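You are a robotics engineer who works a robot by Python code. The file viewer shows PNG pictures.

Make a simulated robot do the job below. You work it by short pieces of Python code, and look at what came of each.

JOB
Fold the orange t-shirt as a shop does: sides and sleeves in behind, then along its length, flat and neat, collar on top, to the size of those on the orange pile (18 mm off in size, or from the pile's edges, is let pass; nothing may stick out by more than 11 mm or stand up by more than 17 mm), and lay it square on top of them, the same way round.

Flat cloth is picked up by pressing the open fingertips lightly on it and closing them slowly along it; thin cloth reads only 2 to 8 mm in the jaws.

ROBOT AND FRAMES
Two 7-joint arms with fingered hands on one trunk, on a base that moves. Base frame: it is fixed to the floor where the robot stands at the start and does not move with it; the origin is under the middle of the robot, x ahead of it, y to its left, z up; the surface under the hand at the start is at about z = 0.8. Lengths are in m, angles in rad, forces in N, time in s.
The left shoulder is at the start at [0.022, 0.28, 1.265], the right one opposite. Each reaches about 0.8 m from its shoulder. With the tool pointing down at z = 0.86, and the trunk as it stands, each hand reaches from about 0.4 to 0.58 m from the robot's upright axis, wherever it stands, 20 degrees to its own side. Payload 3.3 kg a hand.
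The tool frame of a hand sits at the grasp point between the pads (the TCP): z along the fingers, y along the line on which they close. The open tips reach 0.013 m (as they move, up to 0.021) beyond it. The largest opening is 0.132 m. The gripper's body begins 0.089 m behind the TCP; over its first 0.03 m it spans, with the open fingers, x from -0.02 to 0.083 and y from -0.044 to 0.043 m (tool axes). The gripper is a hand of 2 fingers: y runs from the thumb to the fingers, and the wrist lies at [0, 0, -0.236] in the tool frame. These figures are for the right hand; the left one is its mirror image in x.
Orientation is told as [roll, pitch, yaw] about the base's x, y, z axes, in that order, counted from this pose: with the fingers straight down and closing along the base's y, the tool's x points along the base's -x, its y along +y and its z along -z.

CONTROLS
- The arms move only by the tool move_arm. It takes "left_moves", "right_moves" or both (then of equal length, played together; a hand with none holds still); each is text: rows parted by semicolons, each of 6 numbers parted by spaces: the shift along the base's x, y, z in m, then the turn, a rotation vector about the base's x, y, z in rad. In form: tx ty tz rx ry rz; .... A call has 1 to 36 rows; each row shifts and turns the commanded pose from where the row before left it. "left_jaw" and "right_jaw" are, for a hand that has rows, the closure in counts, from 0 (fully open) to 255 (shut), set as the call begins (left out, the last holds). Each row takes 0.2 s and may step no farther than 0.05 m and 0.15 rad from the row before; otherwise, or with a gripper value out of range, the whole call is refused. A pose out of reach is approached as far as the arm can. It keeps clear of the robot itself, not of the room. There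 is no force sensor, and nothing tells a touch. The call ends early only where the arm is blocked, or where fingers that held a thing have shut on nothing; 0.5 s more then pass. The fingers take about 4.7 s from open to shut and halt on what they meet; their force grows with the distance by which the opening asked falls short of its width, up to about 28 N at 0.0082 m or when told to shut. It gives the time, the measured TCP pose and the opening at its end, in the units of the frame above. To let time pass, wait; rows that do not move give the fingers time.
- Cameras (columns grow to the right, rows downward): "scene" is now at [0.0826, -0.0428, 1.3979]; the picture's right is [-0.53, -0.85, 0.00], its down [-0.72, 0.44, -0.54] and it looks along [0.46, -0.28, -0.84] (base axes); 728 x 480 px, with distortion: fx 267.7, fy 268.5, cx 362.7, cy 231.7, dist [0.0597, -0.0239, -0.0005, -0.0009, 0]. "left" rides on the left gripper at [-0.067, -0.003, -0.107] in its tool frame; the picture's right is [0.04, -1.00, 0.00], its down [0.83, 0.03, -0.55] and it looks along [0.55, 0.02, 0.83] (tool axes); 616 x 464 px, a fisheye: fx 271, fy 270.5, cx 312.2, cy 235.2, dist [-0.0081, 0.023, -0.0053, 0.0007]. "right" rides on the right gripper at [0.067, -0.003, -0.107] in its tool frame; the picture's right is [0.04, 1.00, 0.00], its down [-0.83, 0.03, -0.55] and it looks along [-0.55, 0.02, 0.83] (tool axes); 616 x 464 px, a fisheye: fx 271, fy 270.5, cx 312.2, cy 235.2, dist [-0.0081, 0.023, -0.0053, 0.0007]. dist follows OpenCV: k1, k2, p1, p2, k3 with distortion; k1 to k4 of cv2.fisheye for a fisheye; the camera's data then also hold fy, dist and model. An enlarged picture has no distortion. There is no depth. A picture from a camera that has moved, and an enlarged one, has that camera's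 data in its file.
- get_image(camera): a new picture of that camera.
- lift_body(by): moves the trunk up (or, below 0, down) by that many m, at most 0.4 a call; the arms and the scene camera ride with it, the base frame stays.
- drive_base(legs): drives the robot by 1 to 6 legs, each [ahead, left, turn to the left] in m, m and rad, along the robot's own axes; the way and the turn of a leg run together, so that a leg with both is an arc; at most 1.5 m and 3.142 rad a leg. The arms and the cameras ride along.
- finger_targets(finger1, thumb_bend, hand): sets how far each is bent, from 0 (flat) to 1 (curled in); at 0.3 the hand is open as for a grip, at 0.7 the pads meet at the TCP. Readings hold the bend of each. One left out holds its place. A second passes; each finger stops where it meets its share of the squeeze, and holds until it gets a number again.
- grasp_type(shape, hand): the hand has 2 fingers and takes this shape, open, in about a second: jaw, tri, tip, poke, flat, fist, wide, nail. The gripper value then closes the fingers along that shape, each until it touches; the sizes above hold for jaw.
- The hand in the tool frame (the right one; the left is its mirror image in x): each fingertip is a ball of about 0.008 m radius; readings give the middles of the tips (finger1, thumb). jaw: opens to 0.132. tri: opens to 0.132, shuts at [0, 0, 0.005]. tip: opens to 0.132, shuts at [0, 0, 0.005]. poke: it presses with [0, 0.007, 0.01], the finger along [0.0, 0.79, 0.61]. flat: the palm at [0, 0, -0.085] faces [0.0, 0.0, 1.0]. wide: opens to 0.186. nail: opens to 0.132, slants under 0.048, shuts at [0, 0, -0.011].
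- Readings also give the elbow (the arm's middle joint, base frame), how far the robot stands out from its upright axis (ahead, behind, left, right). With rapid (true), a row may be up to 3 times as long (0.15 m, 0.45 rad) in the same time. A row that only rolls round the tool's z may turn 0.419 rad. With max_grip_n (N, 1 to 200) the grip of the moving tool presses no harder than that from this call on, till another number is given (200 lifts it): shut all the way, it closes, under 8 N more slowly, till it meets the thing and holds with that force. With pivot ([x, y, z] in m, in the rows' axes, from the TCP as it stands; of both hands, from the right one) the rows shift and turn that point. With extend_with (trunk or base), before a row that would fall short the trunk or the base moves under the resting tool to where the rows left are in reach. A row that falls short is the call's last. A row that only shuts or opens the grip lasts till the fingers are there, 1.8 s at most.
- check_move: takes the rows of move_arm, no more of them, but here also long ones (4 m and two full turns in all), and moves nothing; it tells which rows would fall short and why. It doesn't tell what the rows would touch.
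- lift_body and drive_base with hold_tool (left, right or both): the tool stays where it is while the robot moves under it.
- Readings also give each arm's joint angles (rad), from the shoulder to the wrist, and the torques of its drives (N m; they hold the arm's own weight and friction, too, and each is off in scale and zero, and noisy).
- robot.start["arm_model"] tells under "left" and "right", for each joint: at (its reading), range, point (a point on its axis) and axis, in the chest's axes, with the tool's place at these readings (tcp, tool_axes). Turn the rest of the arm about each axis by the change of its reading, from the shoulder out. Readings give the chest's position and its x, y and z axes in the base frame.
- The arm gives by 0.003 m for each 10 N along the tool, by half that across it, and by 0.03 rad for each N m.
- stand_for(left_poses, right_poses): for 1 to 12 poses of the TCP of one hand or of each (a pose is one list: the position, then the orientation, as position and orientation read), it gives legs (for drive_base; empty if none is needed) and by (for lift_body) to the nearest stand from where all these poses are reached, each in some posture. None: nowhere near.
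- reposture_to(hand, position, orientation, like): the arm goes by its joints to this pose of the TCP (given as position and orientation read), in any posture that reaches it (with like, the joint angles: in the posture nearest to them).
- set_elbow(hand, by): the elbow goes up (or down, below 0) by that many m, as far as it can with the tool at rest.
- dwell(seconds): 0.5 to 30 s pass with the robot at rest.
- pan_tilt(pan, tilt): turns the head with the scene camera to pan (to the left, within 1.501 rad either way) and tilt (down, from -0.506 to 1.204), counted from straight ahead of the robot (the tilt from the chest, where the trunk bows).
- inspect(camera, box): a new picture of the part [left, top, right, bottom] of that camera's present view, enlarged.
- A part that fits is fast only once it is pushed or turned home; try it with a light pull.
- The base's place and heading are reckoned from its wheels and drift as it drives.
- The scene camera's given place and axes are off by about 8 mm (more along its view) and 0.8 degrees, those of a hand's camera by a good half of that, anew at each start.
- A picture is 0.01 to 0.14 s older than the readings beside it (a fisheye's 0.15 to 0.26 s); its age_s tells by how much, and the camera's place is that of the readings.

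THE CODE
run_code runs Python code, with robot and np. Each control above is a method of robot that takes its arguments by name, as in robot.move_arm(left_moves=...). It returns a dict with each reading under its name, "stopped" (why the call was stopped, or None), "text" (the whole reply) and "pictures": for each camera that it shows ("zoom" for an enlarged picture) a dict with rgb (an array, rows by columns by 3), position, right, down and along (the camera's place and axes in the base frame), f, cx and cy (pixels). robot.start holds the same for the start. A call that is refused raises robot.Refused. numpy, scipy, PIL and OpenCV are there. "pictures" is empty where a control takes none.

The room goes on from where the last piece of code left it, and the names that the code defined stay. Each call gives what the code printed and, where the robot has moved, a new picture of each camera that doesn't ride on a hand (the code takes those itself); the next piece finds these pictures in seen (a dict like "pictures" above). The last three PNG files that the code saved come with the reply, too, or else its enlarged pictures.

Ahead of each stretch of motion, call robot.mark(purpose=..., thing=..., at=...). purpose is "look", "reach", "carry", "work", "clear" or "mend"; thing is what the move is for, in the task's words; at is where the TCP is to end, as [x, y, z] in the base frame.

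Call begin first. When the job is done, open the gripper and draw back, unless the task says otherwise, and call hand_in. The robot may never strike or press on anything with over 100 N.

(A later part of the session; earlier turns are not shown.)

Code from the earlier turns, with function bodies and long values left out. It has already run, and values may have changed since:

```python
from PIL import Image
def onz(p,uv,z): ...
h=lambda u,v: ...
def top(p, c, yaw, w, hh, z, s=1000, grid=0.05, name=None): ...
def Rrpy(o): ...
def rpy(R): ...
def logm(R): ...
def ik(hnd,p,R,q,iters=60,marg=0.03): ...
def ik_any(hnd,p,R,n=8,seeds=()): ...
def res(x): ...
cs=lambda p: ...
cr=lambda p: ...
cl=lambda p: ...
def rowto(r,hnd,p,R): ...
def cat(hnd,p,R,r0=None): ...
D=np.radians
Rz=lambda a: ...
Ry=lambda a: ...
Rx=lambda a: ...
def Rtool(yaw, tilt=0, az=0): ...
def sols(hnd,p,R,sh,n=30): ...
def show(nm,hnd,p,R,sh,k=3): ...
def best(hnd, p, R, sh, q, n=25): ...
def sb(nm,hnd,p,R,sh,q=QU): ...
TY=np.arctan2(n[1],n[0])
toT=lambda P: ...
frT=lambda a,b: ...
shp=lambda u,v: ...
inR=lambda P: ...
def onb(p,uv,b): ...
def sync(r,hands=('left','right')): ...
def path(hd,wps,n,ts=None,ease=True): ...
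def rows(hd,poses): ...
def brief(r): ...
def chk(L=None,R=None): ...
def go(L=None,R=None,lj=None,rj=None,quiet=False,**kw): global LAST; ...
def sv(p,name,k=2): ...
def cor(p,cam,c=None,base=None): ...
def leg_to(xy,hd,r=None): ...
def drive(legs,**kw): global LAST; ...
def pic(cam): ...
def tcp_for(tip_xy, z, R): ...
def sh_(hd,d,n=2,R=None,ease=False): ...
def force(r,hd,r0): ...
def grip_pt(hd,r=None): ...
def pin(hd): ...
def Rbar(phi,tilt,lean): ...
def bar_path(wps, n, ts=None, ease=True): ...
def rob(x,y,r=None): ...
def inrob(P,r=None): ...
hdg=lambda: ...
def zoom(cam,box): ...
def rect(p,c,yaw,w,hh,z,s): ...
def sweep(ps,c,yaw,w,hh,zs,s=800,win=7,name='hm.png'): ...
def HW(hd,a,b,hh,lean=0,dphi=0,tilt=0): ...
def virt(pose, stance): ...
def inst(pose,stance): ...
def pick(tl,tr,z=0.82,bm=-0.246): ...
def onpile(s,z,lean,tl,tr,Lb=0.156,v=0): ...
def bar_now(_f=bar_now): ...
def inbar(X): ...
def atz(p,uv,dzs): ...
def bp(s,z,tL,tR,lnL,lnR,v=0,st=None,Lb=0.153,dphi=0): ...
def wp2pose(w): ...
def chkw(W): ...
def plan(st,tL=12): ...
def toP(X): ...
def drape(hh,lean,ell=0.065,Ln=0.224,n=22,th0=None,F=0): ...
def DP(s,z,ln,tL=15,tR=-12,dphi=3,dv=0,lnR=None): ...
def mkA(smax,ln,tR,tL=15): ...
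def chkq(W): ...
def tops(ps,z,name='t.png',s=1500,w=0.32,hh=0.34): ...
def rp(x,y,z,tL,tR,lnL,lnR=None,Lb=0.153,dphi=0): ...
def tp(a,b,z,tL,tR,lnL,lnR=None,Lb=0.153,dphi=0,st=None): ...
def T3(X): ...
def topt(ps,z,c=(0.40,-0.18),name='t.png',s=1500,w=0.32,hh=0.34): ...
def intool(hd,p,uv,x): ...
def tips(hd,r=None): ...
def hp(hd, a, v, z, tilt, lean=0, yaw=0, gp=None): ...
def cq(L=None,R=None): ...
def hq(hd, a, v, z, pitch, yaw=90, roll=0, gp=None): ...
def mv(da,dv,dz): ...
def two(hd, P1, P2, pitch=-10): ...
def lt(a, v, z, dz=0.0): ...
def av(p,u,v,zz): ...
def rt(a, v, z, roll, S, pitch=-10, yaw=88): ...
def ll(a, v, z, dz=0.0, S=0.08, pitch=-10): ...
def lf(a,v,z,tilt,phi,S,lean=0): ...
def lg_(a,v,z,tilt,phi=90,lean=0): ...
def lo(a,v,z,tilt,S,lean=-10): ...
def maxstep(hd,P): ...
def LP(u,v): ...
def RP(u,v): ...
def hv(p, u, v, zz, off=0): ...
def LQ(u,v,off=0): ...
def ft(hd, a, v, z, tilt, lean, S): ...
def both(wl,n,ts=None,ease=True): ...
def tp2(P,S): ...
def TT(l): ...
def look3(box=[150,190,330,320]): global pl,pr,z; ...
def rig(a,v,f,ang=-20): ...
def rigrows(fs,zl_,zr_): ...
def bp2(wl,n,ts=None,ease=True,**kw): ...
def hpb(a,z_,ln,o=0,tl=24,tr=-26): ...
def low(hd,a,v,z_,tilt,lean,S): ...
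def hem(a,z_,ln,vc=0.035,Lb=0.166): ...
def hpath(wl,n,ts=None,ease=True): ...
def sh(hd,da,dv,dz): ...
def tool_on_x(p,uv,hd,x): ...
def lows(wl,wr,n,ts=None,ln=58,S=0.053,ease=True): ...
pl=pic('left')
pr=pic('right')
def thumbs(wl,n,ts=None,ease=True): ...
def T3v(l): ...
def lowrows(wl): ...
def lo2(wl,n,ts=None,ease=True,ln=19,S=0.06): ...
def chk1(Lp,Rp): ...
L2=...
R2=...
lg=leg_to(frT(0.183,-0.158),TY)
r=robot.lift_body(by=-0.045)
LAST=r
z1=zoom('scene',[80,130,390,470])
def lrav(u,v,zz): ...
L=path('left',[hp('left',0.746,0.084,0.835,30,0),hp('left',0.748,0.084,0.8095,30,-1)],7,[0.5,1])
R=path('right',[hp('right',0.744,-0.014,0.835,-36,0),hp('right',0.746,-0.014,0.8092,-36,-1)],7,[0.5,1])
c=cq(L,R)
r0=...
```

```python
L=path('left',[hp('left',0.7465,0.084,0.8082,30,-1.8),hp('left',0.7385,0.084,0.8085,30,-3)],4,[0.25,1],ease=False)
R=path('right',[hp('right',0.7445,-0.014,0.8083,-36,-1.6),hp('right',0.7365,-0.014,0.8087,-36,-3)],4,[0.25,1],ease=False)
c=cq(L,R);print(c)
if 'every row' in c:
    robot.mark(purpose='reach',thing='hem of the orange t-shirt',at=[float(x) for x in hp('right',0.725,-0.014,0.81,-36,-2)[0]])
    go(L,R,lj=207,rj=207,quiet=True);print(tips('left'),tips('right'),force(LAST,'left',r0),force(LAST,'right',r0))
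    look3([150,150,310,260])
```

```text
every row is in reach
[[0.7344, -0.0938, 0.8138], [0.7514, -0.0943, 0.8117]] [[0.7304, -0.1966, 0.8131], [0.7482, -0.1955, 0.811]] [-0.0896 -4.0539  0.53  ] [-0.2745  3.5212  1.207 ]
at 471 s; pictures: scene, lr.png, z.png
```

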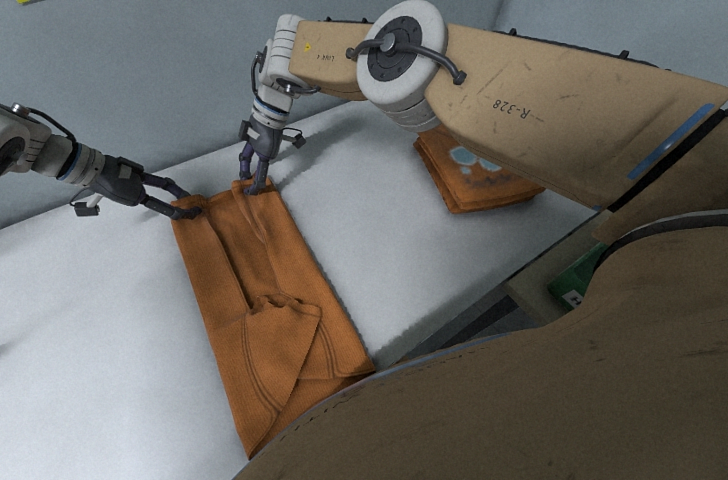

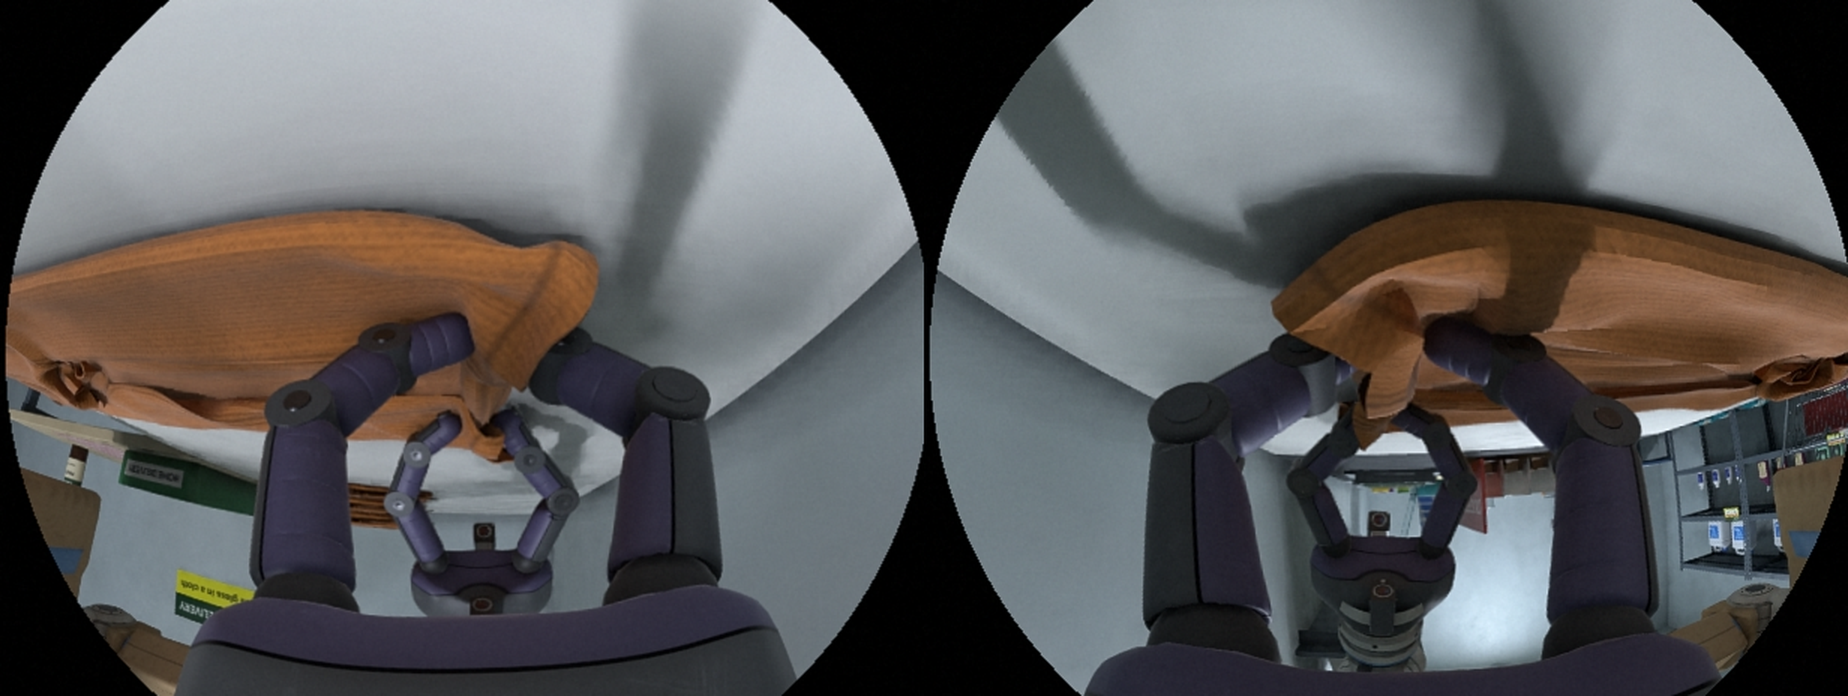

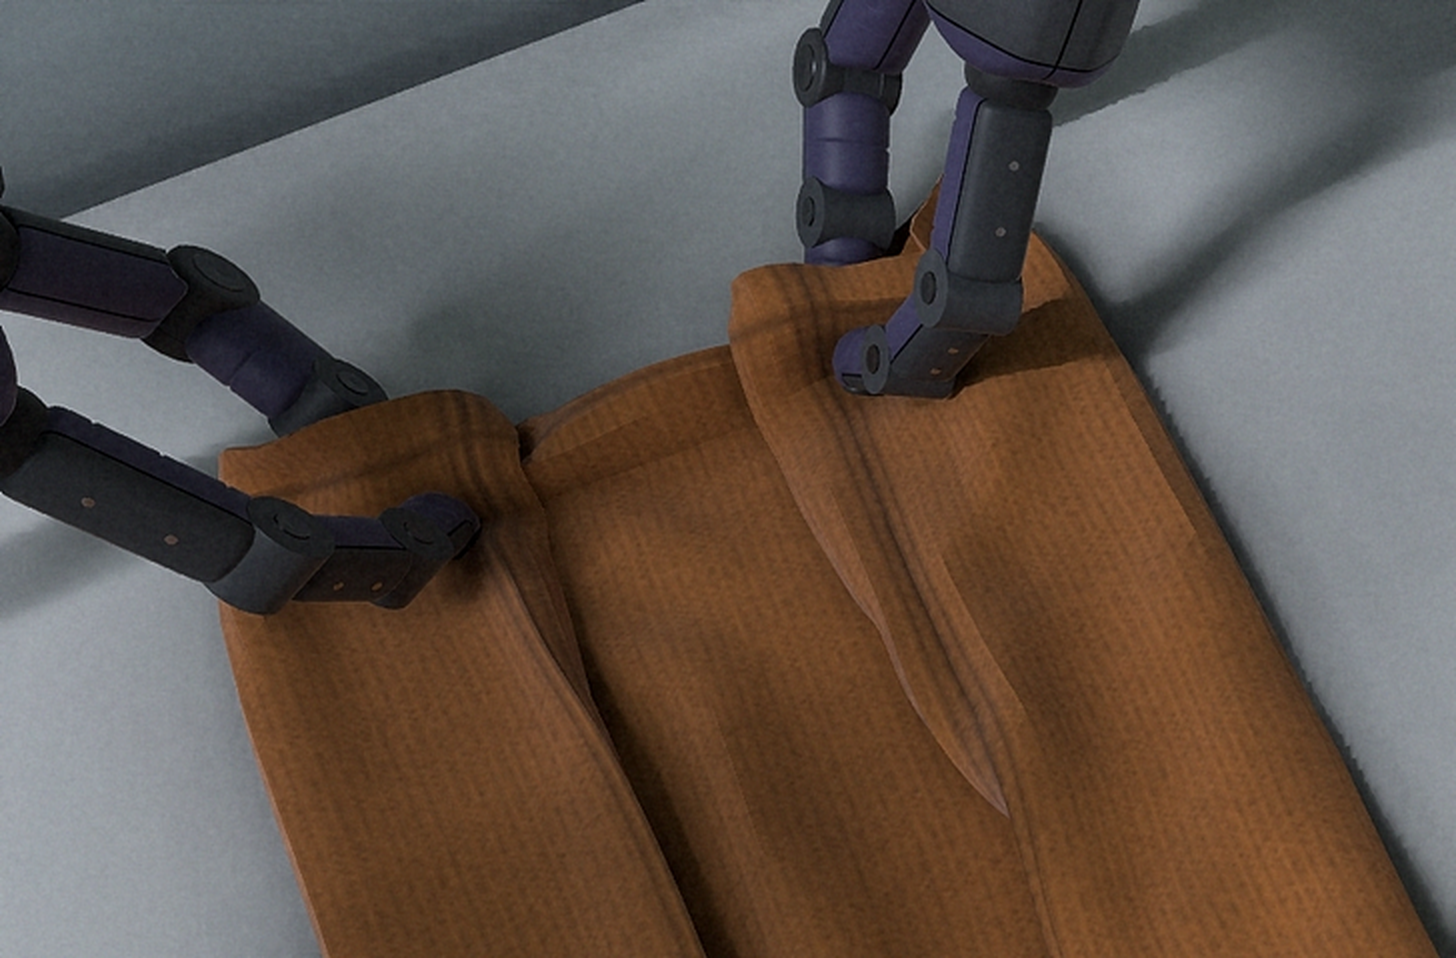

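```python
brief(LAST)
zl=zoom('left',[250,130,450,330]);zr=zoom('right',[190,130,390,330])
Image.fromarray(np.hstack([zl['rgb'],zr['rgb']])).resize((1848,924),Image.LANCZOS).save('lr.png')
z1=zoom('scene',[80,130,390,470]);top(z1,frT(0.53,-0.145),TY,0.32,0.54,0.812,s=2400,grid=0.05,name='t.png')
```

```text
t 470.5 stopped None base [0.1011, -0.2214, -0.405] chest [0.1167, -0.2269, 1.1156]
  left [0.6433, -0.3781, 0.8122] T [ 0.7402 -0.0943] err [ 0.001  -0.0013 -0.0006] 0.005 gap 0.0212 
     q [1.653, -0.068, -2.375, 0.459, -0.532, 1.08, -0.37] tau [17.06, 0.0, 3.07, -2.96, 0.13, 0.02, 0.01] 
     tips [[0.0002, 0.0059, -0.0014], [0.0, -0.0112, -0.0001]] [0.72, 0.65]
  right [0.6014, -0.4712, 0.8126] T [ 0.7383 -0.1964] err [ 0.0017 -0.0002 -0.0001] 0.007 gap 0.02 
     q [1.606, -0.082, -2.327, 0.44, -0.391, 1.073, -0.279] tau [15.38, -0.55, 1.6, -2.46, 0.18, 0.08, 0.01] 
     tips [[0.0001, 0.0079, -0.0002], [-0.0001, -0.0099, 0.0014]] [0.71, 0.66]
at 471 s; pictures: lr.png, t.png
```

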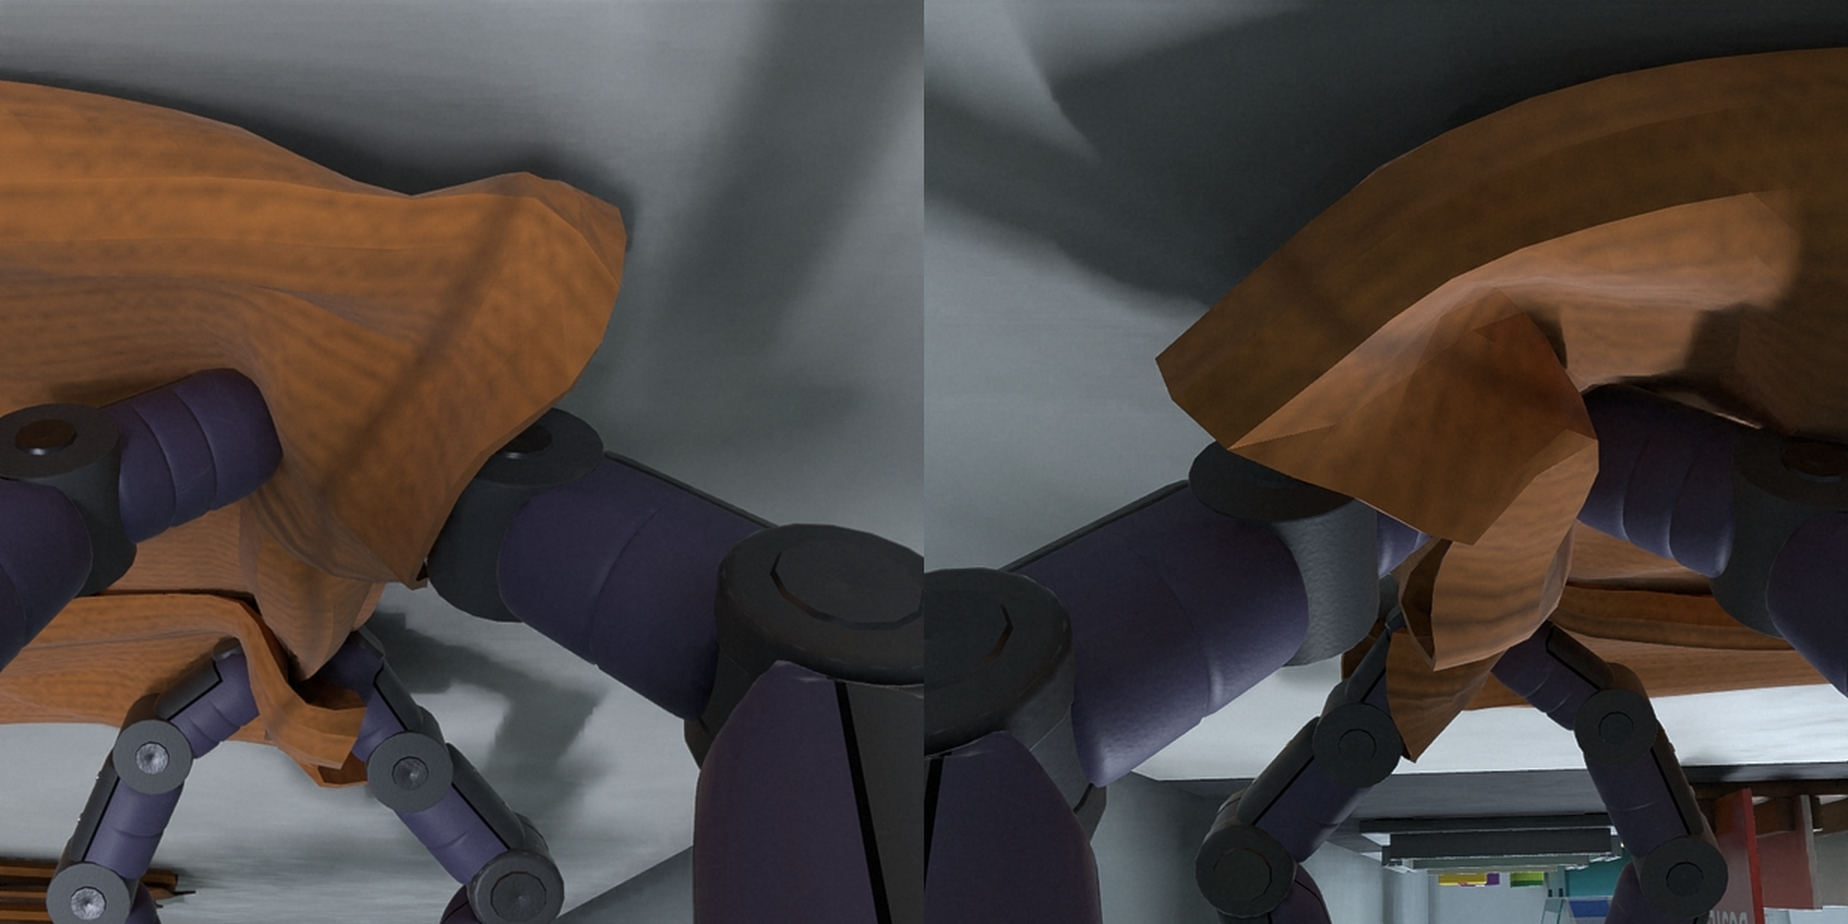

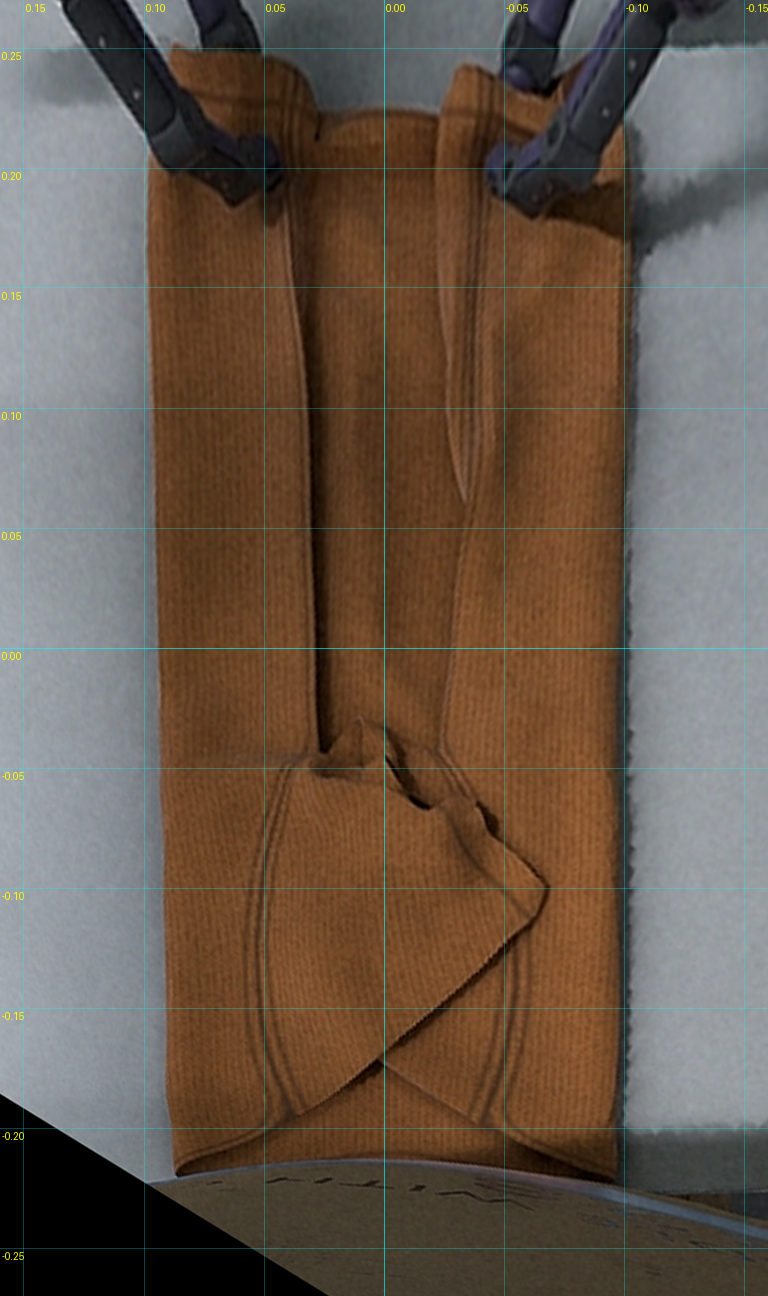

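```python
L=path('left',[hp('left',0.733,0.083,0.8105,30,-2),hp('left',0.728,0.083,0.813,30,0),hp('left',0.727,0.083,0.817,30,2)],7,[0.4,0.75,1],ease=False)
R=path('right',[hp('right',0.731,-0.013,0.8107,-36,-2),hp('right',0.726,-0.013,0.813,-36,0),hp('right',0.725,-0.013,0.817,-36,2)],7,[0.4,0.75,1],ease=False)
c=cq(L,R);print(c)
if 'every row' in c:
    go(L,R,lj=255,rj=255)
    zl=zoom('left',[250,130,450,330]);zr=zoom('right',[190,130,390,330])
    Image.fromarray(np.hstack([zl['rgb'],zr['rgb']])).resize((1848,924),Image.LANCZOS).save('lr.png')
    z=zoom('scene',[150,150,310,260]);sv(z,'z.png',2)
```

```text
every row is in reach
t 473.2 stopped None base [0.1011, -0.2214, -0.405] chest [0.1168, -0.2268, 1.1158]
  left [0.6312, -0.3736, 0.8212] T [ 0.7273 -0.095 ] err [ 0.0002 -0.0006 -0.0001] 0.004 gap 0.0088 
     q [1.751, 0.12, -2.147, 0.888, -0.654, 0.716, -0.454] tau [17.46, -1.13, 5.1, -2.35, 0.63, 0.34, 0.09] 
     tips [[-0.0001, 0.0075, 0.0028], [0.0002, -0.01, 0.0027]] [0.71, 0.68]
  right [0.5886, -0.4655, 0.8203] T [ 0.7243 -0.1962] err [-0.0006 -0.     -0.0007] 0.007 gap 0.0096 
     q [1.716, 0.094, -2.164, 0.878, -0.49, 0.738, -0.36] tau [16.39, -1.07, 4.26, -1.69, 0.63, 0.01, 0.03] 
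     tips [[0.0, 0.0092, 0.0026], [-0.0002, -0.0095, 0.0031]] [0.7, 0.68]
at 473 s; pictures: scene, lr.png, z.png
```

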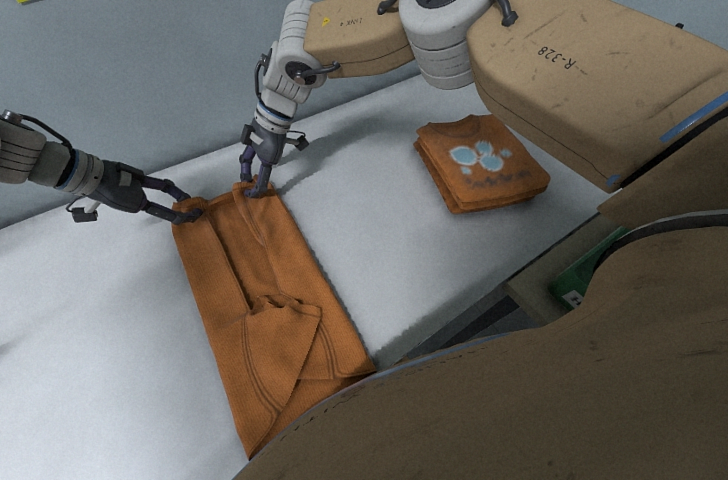

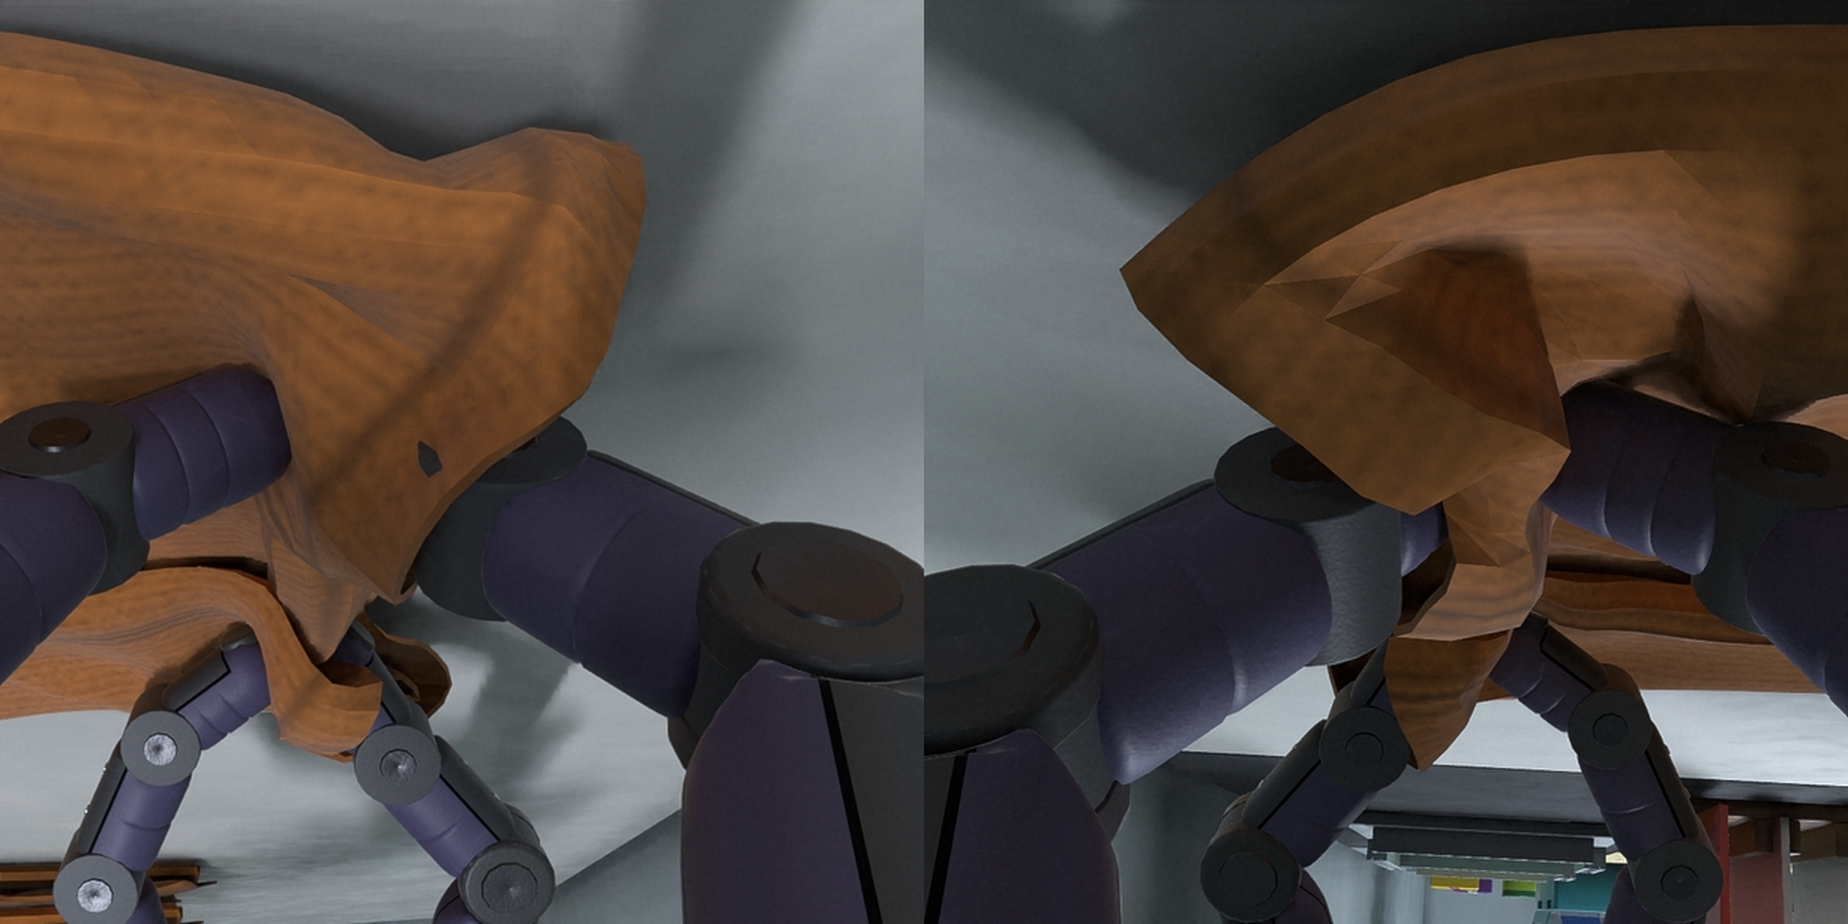

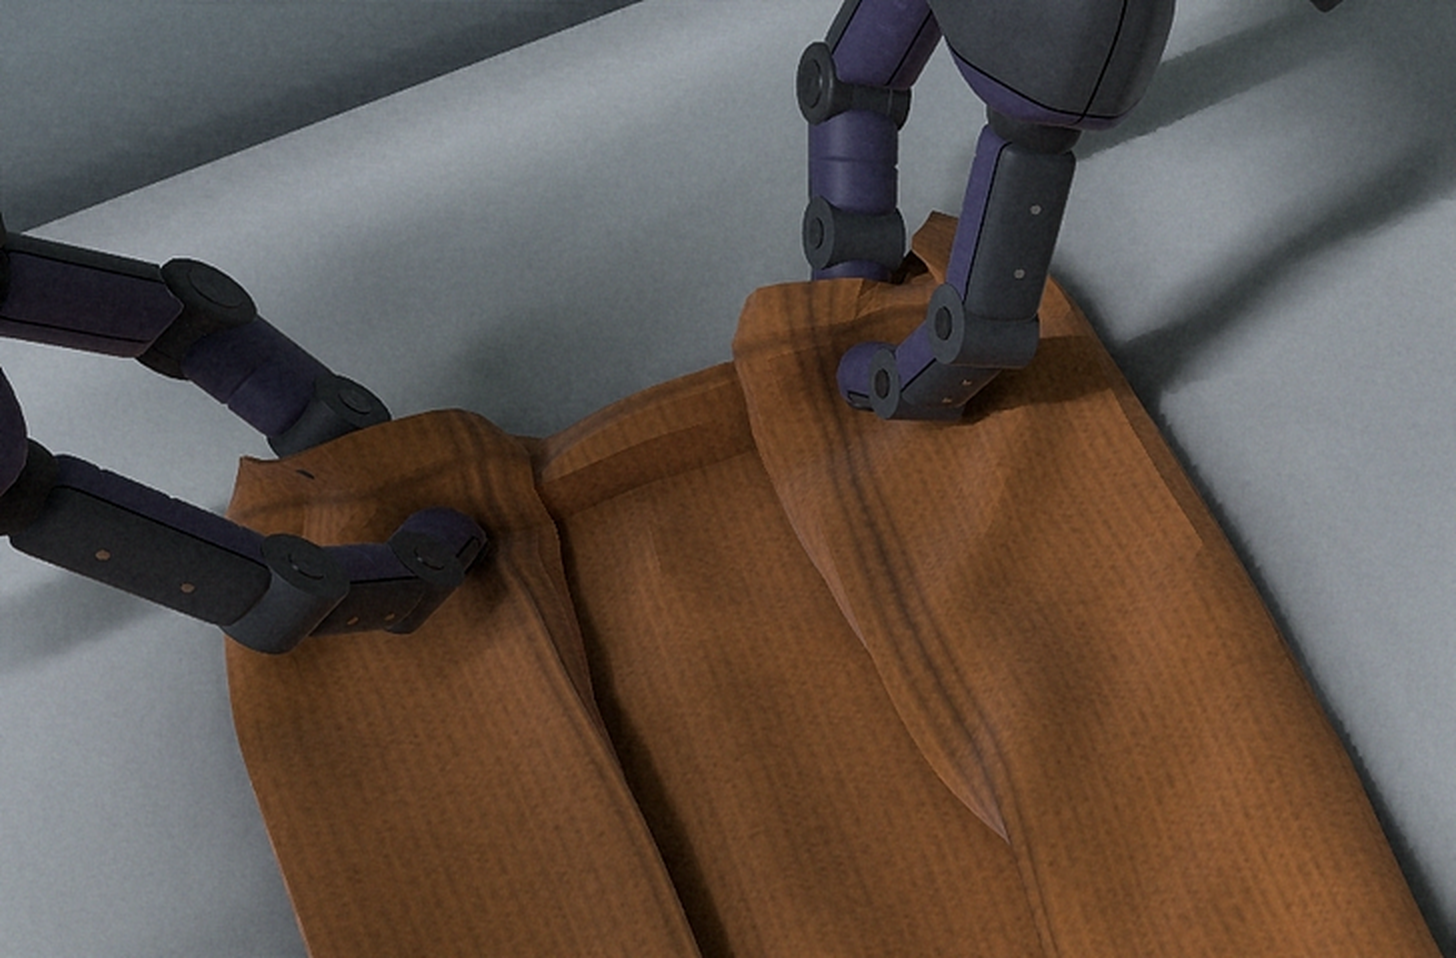

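```python
def pp(a,z_,ln,tl=30,tr=-36,vl=0.083,vr=-0.013): return hp('left',a,vl,z_,tl,ln),hp('right',a,vr,z_,tr,ln)
def arc(th,r=0.2,c=(0.535,0.812)): return c[0]+r*np.cos(D(th)),c[1]+r*np.sin(D(th))
def chkv(P,st=None):
    Ls=[p[0] if st is None else virt(p[0],st) for p in P];Rs=[p[1] if st is None else virt(p[1],st) for p in P]
    t=robot.check_move(left_moves=rows('left',Ls),right_moves=rows('right',Rs))['text']
    return ' | '.join(l[:200] for l in t.split('\n') if 'fingertips' not in l)
A1=[pp(*arc(20,0.195),8),pp(*arc(45),18),pp(*arc(75),32,26,-33)]
print(chkv(A1))
for sa in (-0.07,-0.1):
    st=(sa,-0.155,0)
    A2=[pp(*arc(75),32,26,-33),pp(*arc(105),42,24,-31),pp(*arc(135),50,24,-31),pp(*arc(160,0.205),55,24,-31),pp(0.322,0.84,56,24,-31),pp(0.28,0.85,56,24,-31),
        (low('left',0.275,0.107,0.78,24,56,0.06),low('right',0.275,-0.04,0.78,-31,56,0.06))]
    print(sa,chkv(A2,st))
```

```text
every row is in reach
-0.07 left hand would fall short: row 5, 6, 7 (row 5: the arm would meet the robot's body; short by 0.028 m and 0.017 rad; another posture of the arm reaches the last pose; with extend_with the robot looks  | right hand would fall short: row 6, 7 (row 6: the arm would meet the robot's body; short by 0.024 m and 0.0 rad; another posture of the arm reaches the last pose; with extend_with the robot looks for 
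-0.1 every row is in reach
at 473 s; pictures: scene
```

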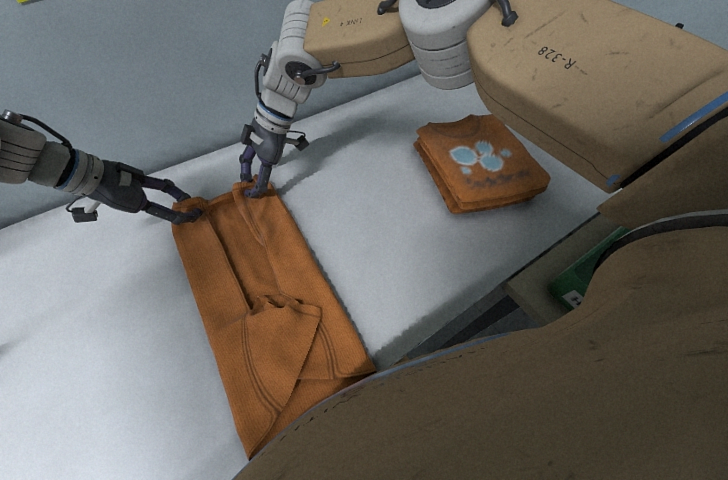

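```python
A1=[pp(*arc(12,0.192),6),pp(*arc(28,0.195),12),pp(*arc(45,0.197),18),pp(*arc(60,0.198),25,28,-35),pp(*arc(75,0.198),32,26,-33)]
ts=[12,28,45,60,75]
L=path('left',[p[0] for p in A1],16,ts);R=path('right',[p[1] for p in A1],16,ts)
c=cq(L,R);print(c)
if 'every row' in c:
    robot.mark(purpose='work',thing='fold the orange t-shirt along its length',at=[float(x) for x in pp(0.32,0.84,55)[1][0]])
    go(L,R)
    look3([110,60,400,400])
```

```text
every row is in reach
t 477.7 stopped None base [0.1011, -0.2214, -0.405] chest [0.1151, -0.2261, 1.1165]
  left [0.4989, -0.3174, 1.0072] T [ 0.5836 -0.0954] err [-0.0005 -0.0004  0.0001] 0.002 gap 0.0084 
     q [2.309, 0.511, -1.787, 2.26, -0.932, -0.086, 0.145] tau [11.28, -0.63, 6.07, -2.66, 0.32, -0.36, 0.09] 
     tips [[-0.0001, 0.0075, 0.0028], [0.0002, -0.01, 0.0027]] [0.71, 0.68]
  right [0.4589, -0.4094, 1.0061] T [ 0.583  -0.1957] err [-0.0009  0.0004 -0.0007] 0.007 gap 0.008 
     q [2.332, 0.475, -1.92, 2.231, -0.688, -0.136, 0.082] tau [10.78, -0.99, 4.65, -2.26, 0.63, -0.51, 0.03] 
     tips [[0.0001, 0.0081, 0.0029], [0.0002, -0.0091, 0.0042]] [0.71, 0.69]
at 478 s; pictures: scene, lr.png, z.png
```

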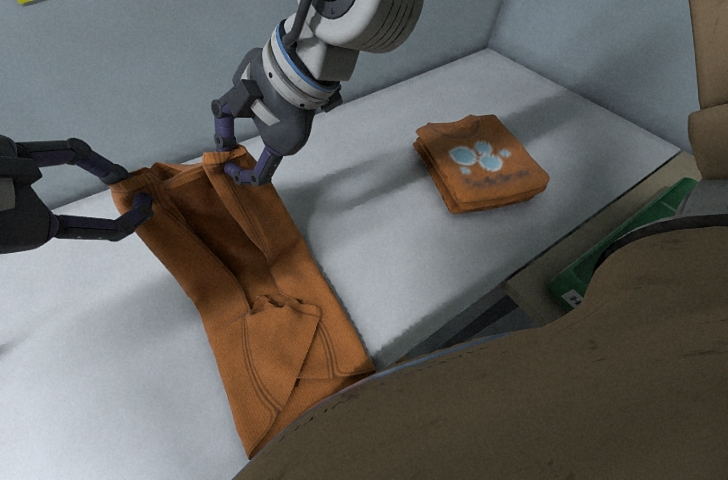

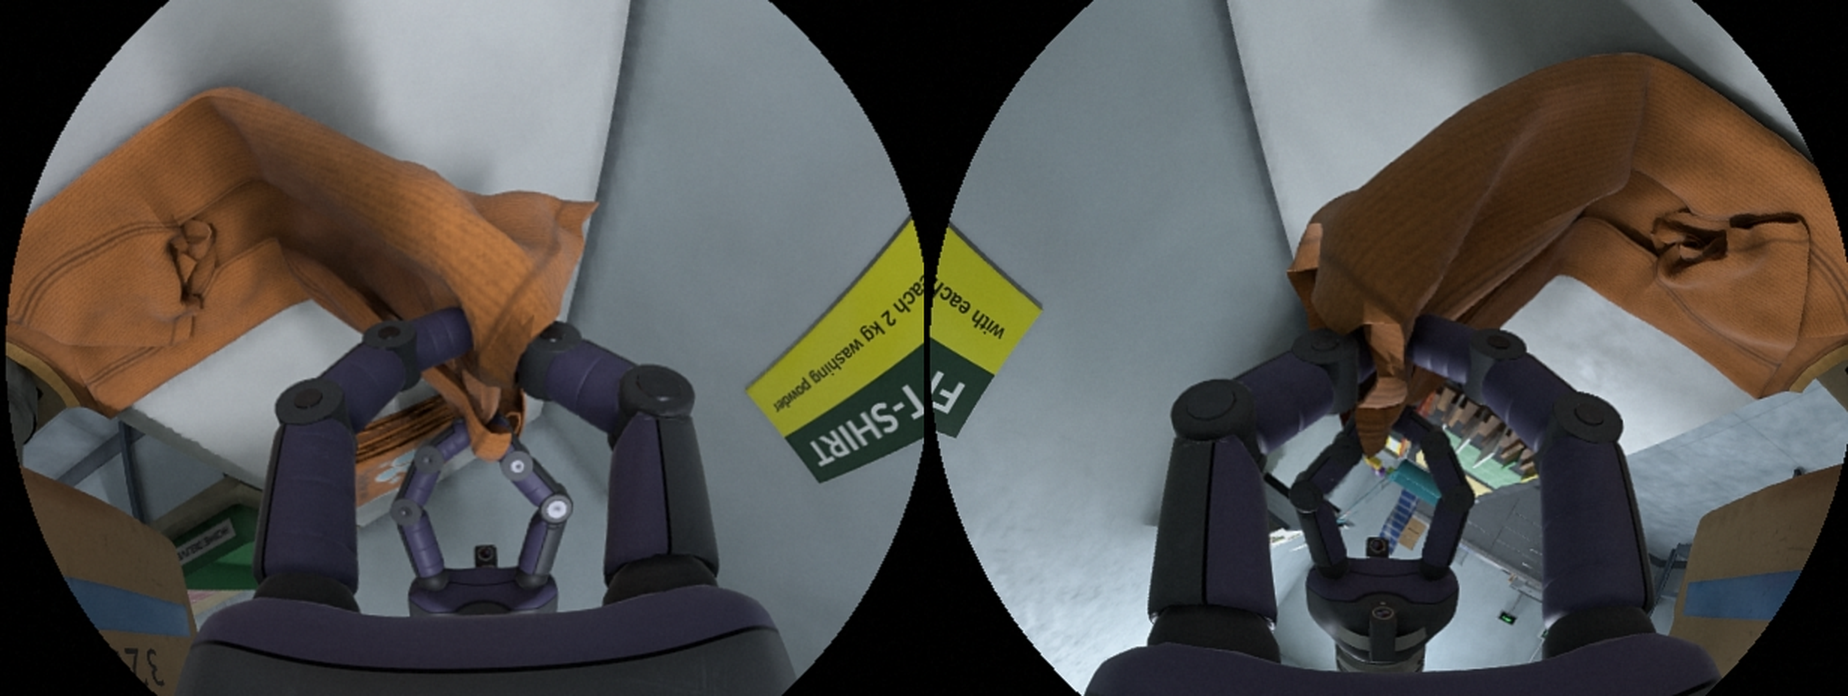

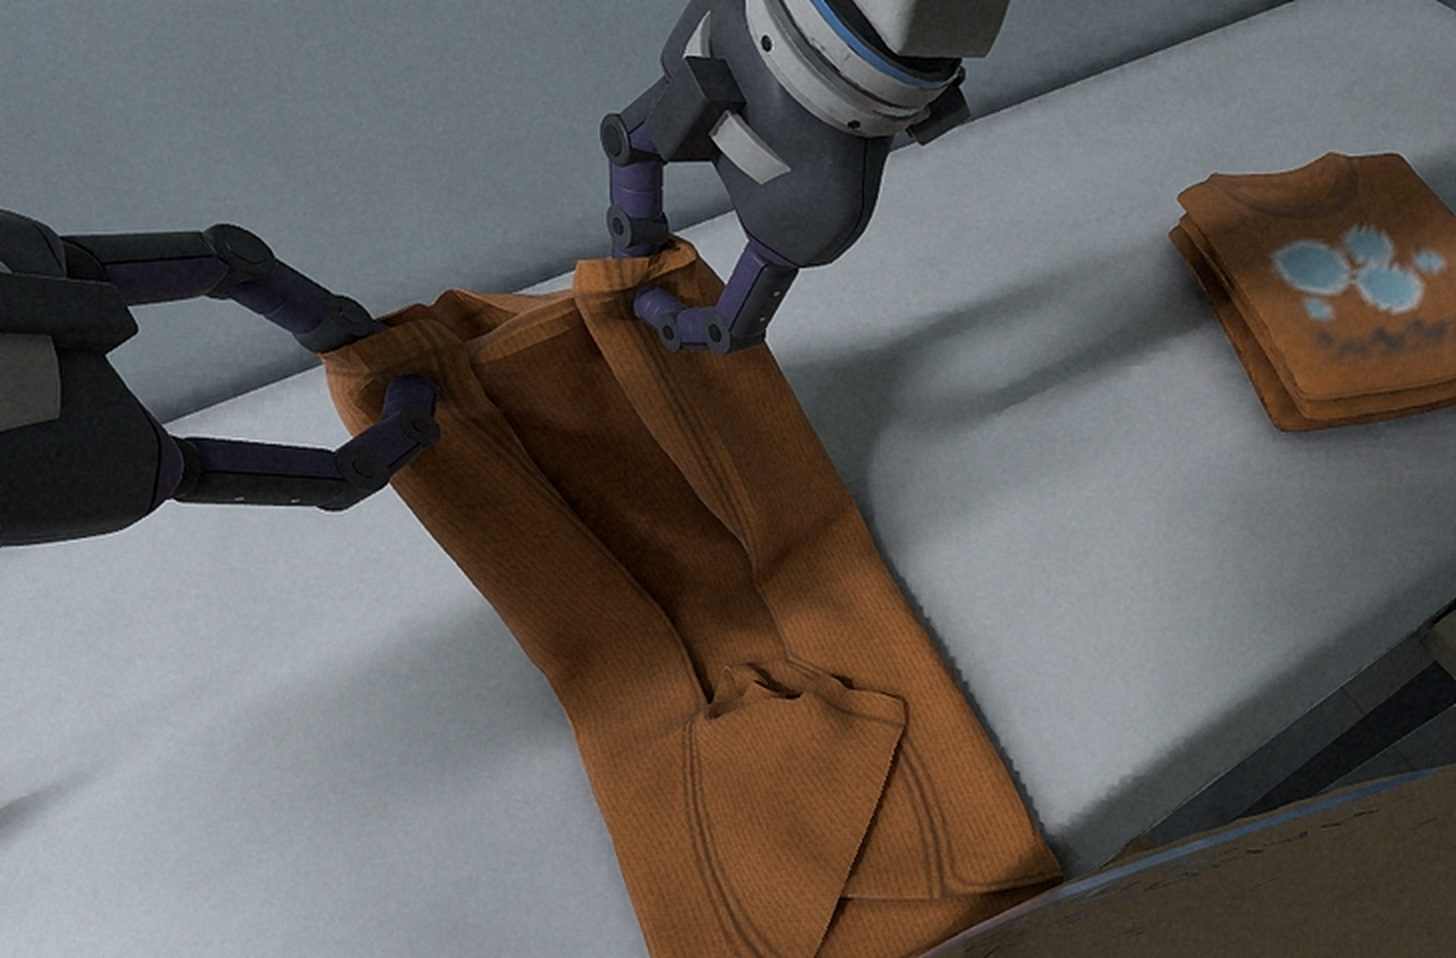

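```python
print('bend L',lrav(215,90,0.81),'bend R',lrav(1640,55,0.81),'flap L',lrav(262,178,0.812),lrav(1585,215,0.812))
print(av(z,545,680,0.812),av(z,860,515,0.812),av(z,1060,880,0.806))
lg=leg_to(frT(-0.1,-0.152),TY);print(lg)
r=drive([lg],hold_tool='both')
print(tips('left'),tips('right'))
z=zoom('scene',[130,40,400,330]);sv(z,'z.png',2)
pl=pic('left');pr=pic('right');Image.fromarray(np.hstack([pl['rgb'],pr['rgb']])).resize((1848,696),Image.LANCZOS).save('lr.png')
```

```text
bend L (0.5401, 0.1287) bend R (0.5587, -0.0588) flap L (0.5453, 0.0595) (0.5427, 0.0645)
(0.5479, 0.1366) (0.553, -0.0631) (0.3082, -0.059)
[-0.28009385804370085, 0.011670008688213248, 0.0004000844217821875]
t 483.9 stopped None base [-0.1457, -0.0995, -0.405] chest [-0.1308, -0.1065, 1.1161]
  left [0.5072, -0.3187, 1.0074] T [ 0.5917 -0.0933] err [0. 0. 0.] 0.000 gap 0.0084 
     q [1.901, -0.18, -2.431, 0.272, -0.452, 0.902, -0.417] tau [17.9, 0.93, 3.06, -4.15, 0.67, -0.27, -0.02] 
     tips [[-0.0001, 0.0075, 0.0028], [0.0002, -0.01, 0.0027]] [0.71, 0.68]
  right [0.4689, -0.4083, 1.0056] T [ 0.5918 -0.1908] err [0. 0. 0.] 0.000 gap 0.008 
     q [1.852, -0.145, -2.396, 0.246, -0.293, 0.944, -0.365] tau [17.85, 0.75, 1.49, -3.65, 0.64, -0.33, 0.01] 
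     tips [[0.0001, 0.0081, 0.0029], [0.0002, -0.0091, 0.0042]] [0.71, 0.69]
base T [-0.0948 -0.1488] -0.022923148817051247
[[0.5867, -0.0945, 1.0013], [0.6014, -0.0947, 1.0107]] [[0.5862, -0.1893, 0.9992], [0.6014, -0.1886, 1.0073]]
at 484 s; pictures: scene, z.png, lr.png
```

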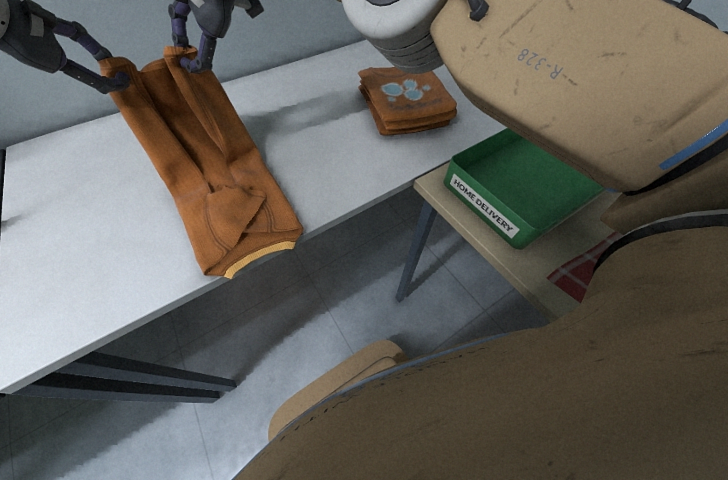

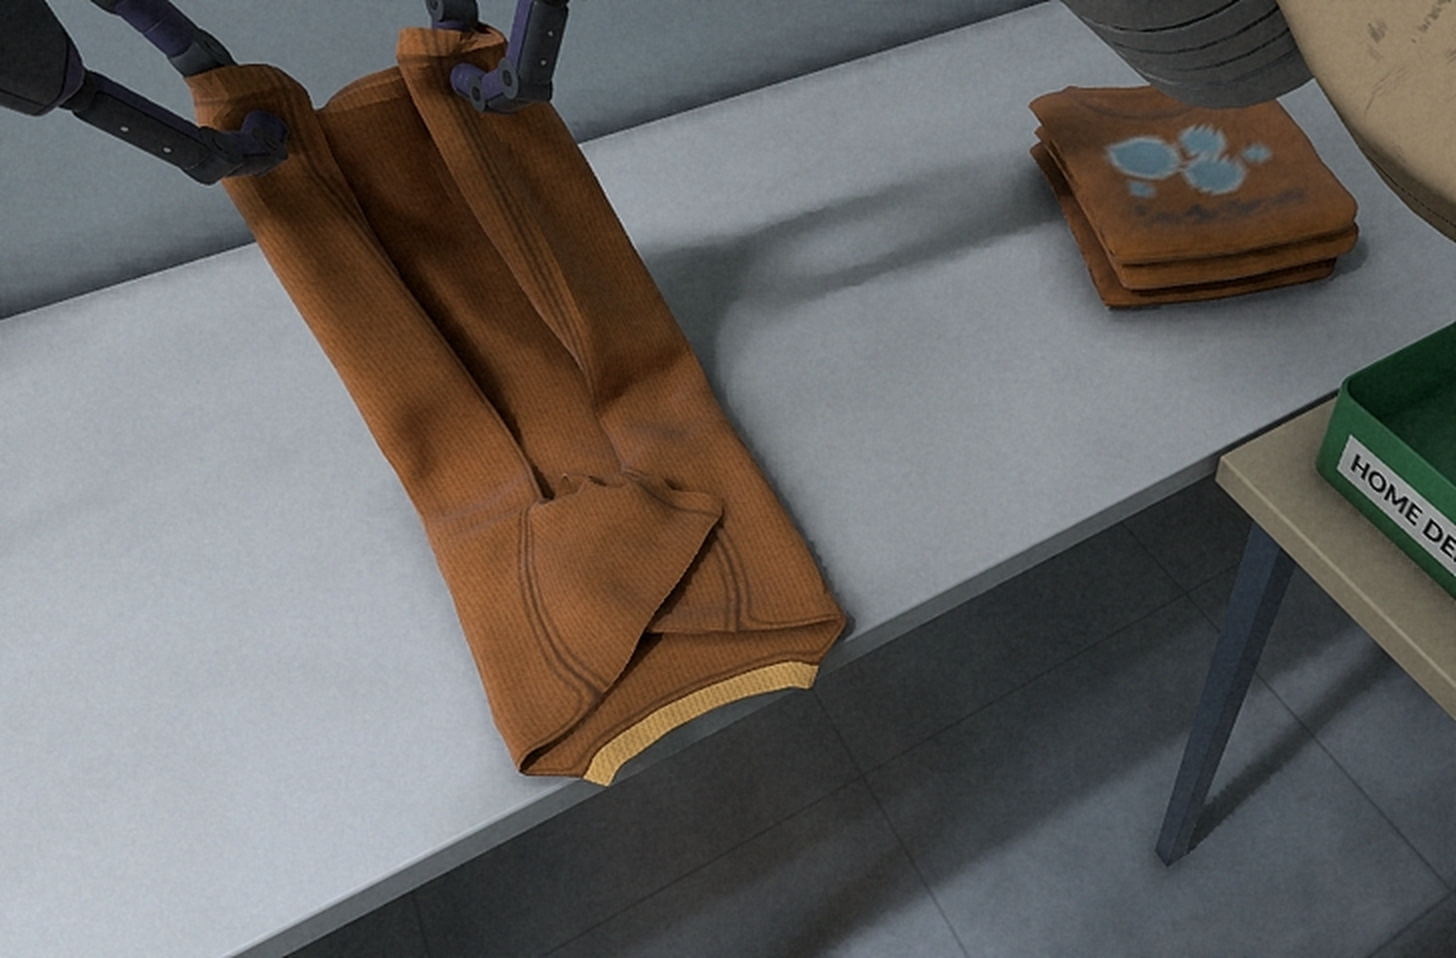

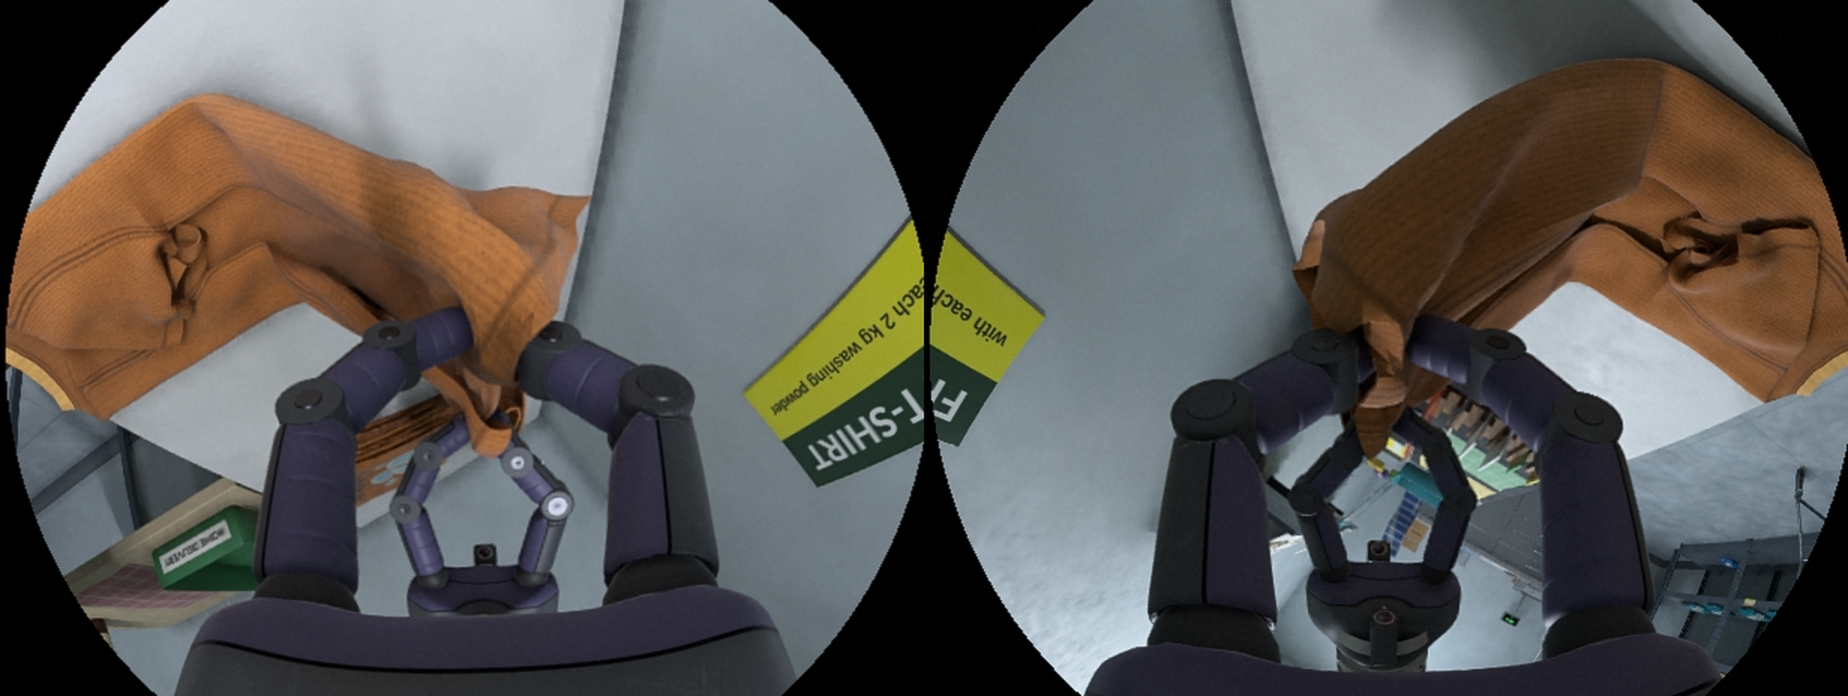

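```python
def lrq(u,v):
    p=pl if u<924 else pr;u=u%924
    return (p,((u+0.5)/1.5-0.5,(v+0.5)/1.5-0.5))
print('Lsh',av(z,520,770,0.806),T3v([(z,h(520,770)),lrq(1767,402)]))
print('Rsh',av(z,848,622,0.806),T3v([(z,h(848,622)),lrq(108,420)]))
print('Ltip',av(z,608,786,0.801),T3v([(z,h(608,786)),lrq(1800,393)]))
print('Rtip',av(z,815,688,0.801),T3v([(z,h(815,688)),lrq(72,410)]))
print('edge',av(z,300,905,0.8005),av(z,1100,508,0.8005))
print('bend',lrav(205,95,0.81),lrav(1660,60,0.81),av(z,392,462,0.812),av(z,695,350,0.812))
print('armpits',av(z,535,502,0.812),av(z,622,466,0.812))
```

```text
Lsh (0.3154, 0.1253) (np.float64(0.3097), np.float64(0.1216), np.float64(0.8125), 0.0018)
Rsh (0.3107, -0.0596) (np.float64(0.3106), np.float64(-0.0613), np.float64(0.8085), 0.0023)
Ltip (0.2858, 0.0898) (np.float64(0.2883), np.float64(0.0925), np.float64(0.7992), 0.0024)
Rtip (0.2835, -0.0261) (np.float64(0.2875), np.float64(-0.03), np.float64(0.799), 0.0044)
edge (0.3029, 0.2364) (0.3102, -0.2332)
bend (0.5415, 0.1305) (0.5558, -0.0568) (0.5715, 0.1399) (0.5725, -0.0628)
armpits (0.4896, 0.0701) (0.491, 0.0147)
at 484 s; pictures: none, as the robot has not moved
```

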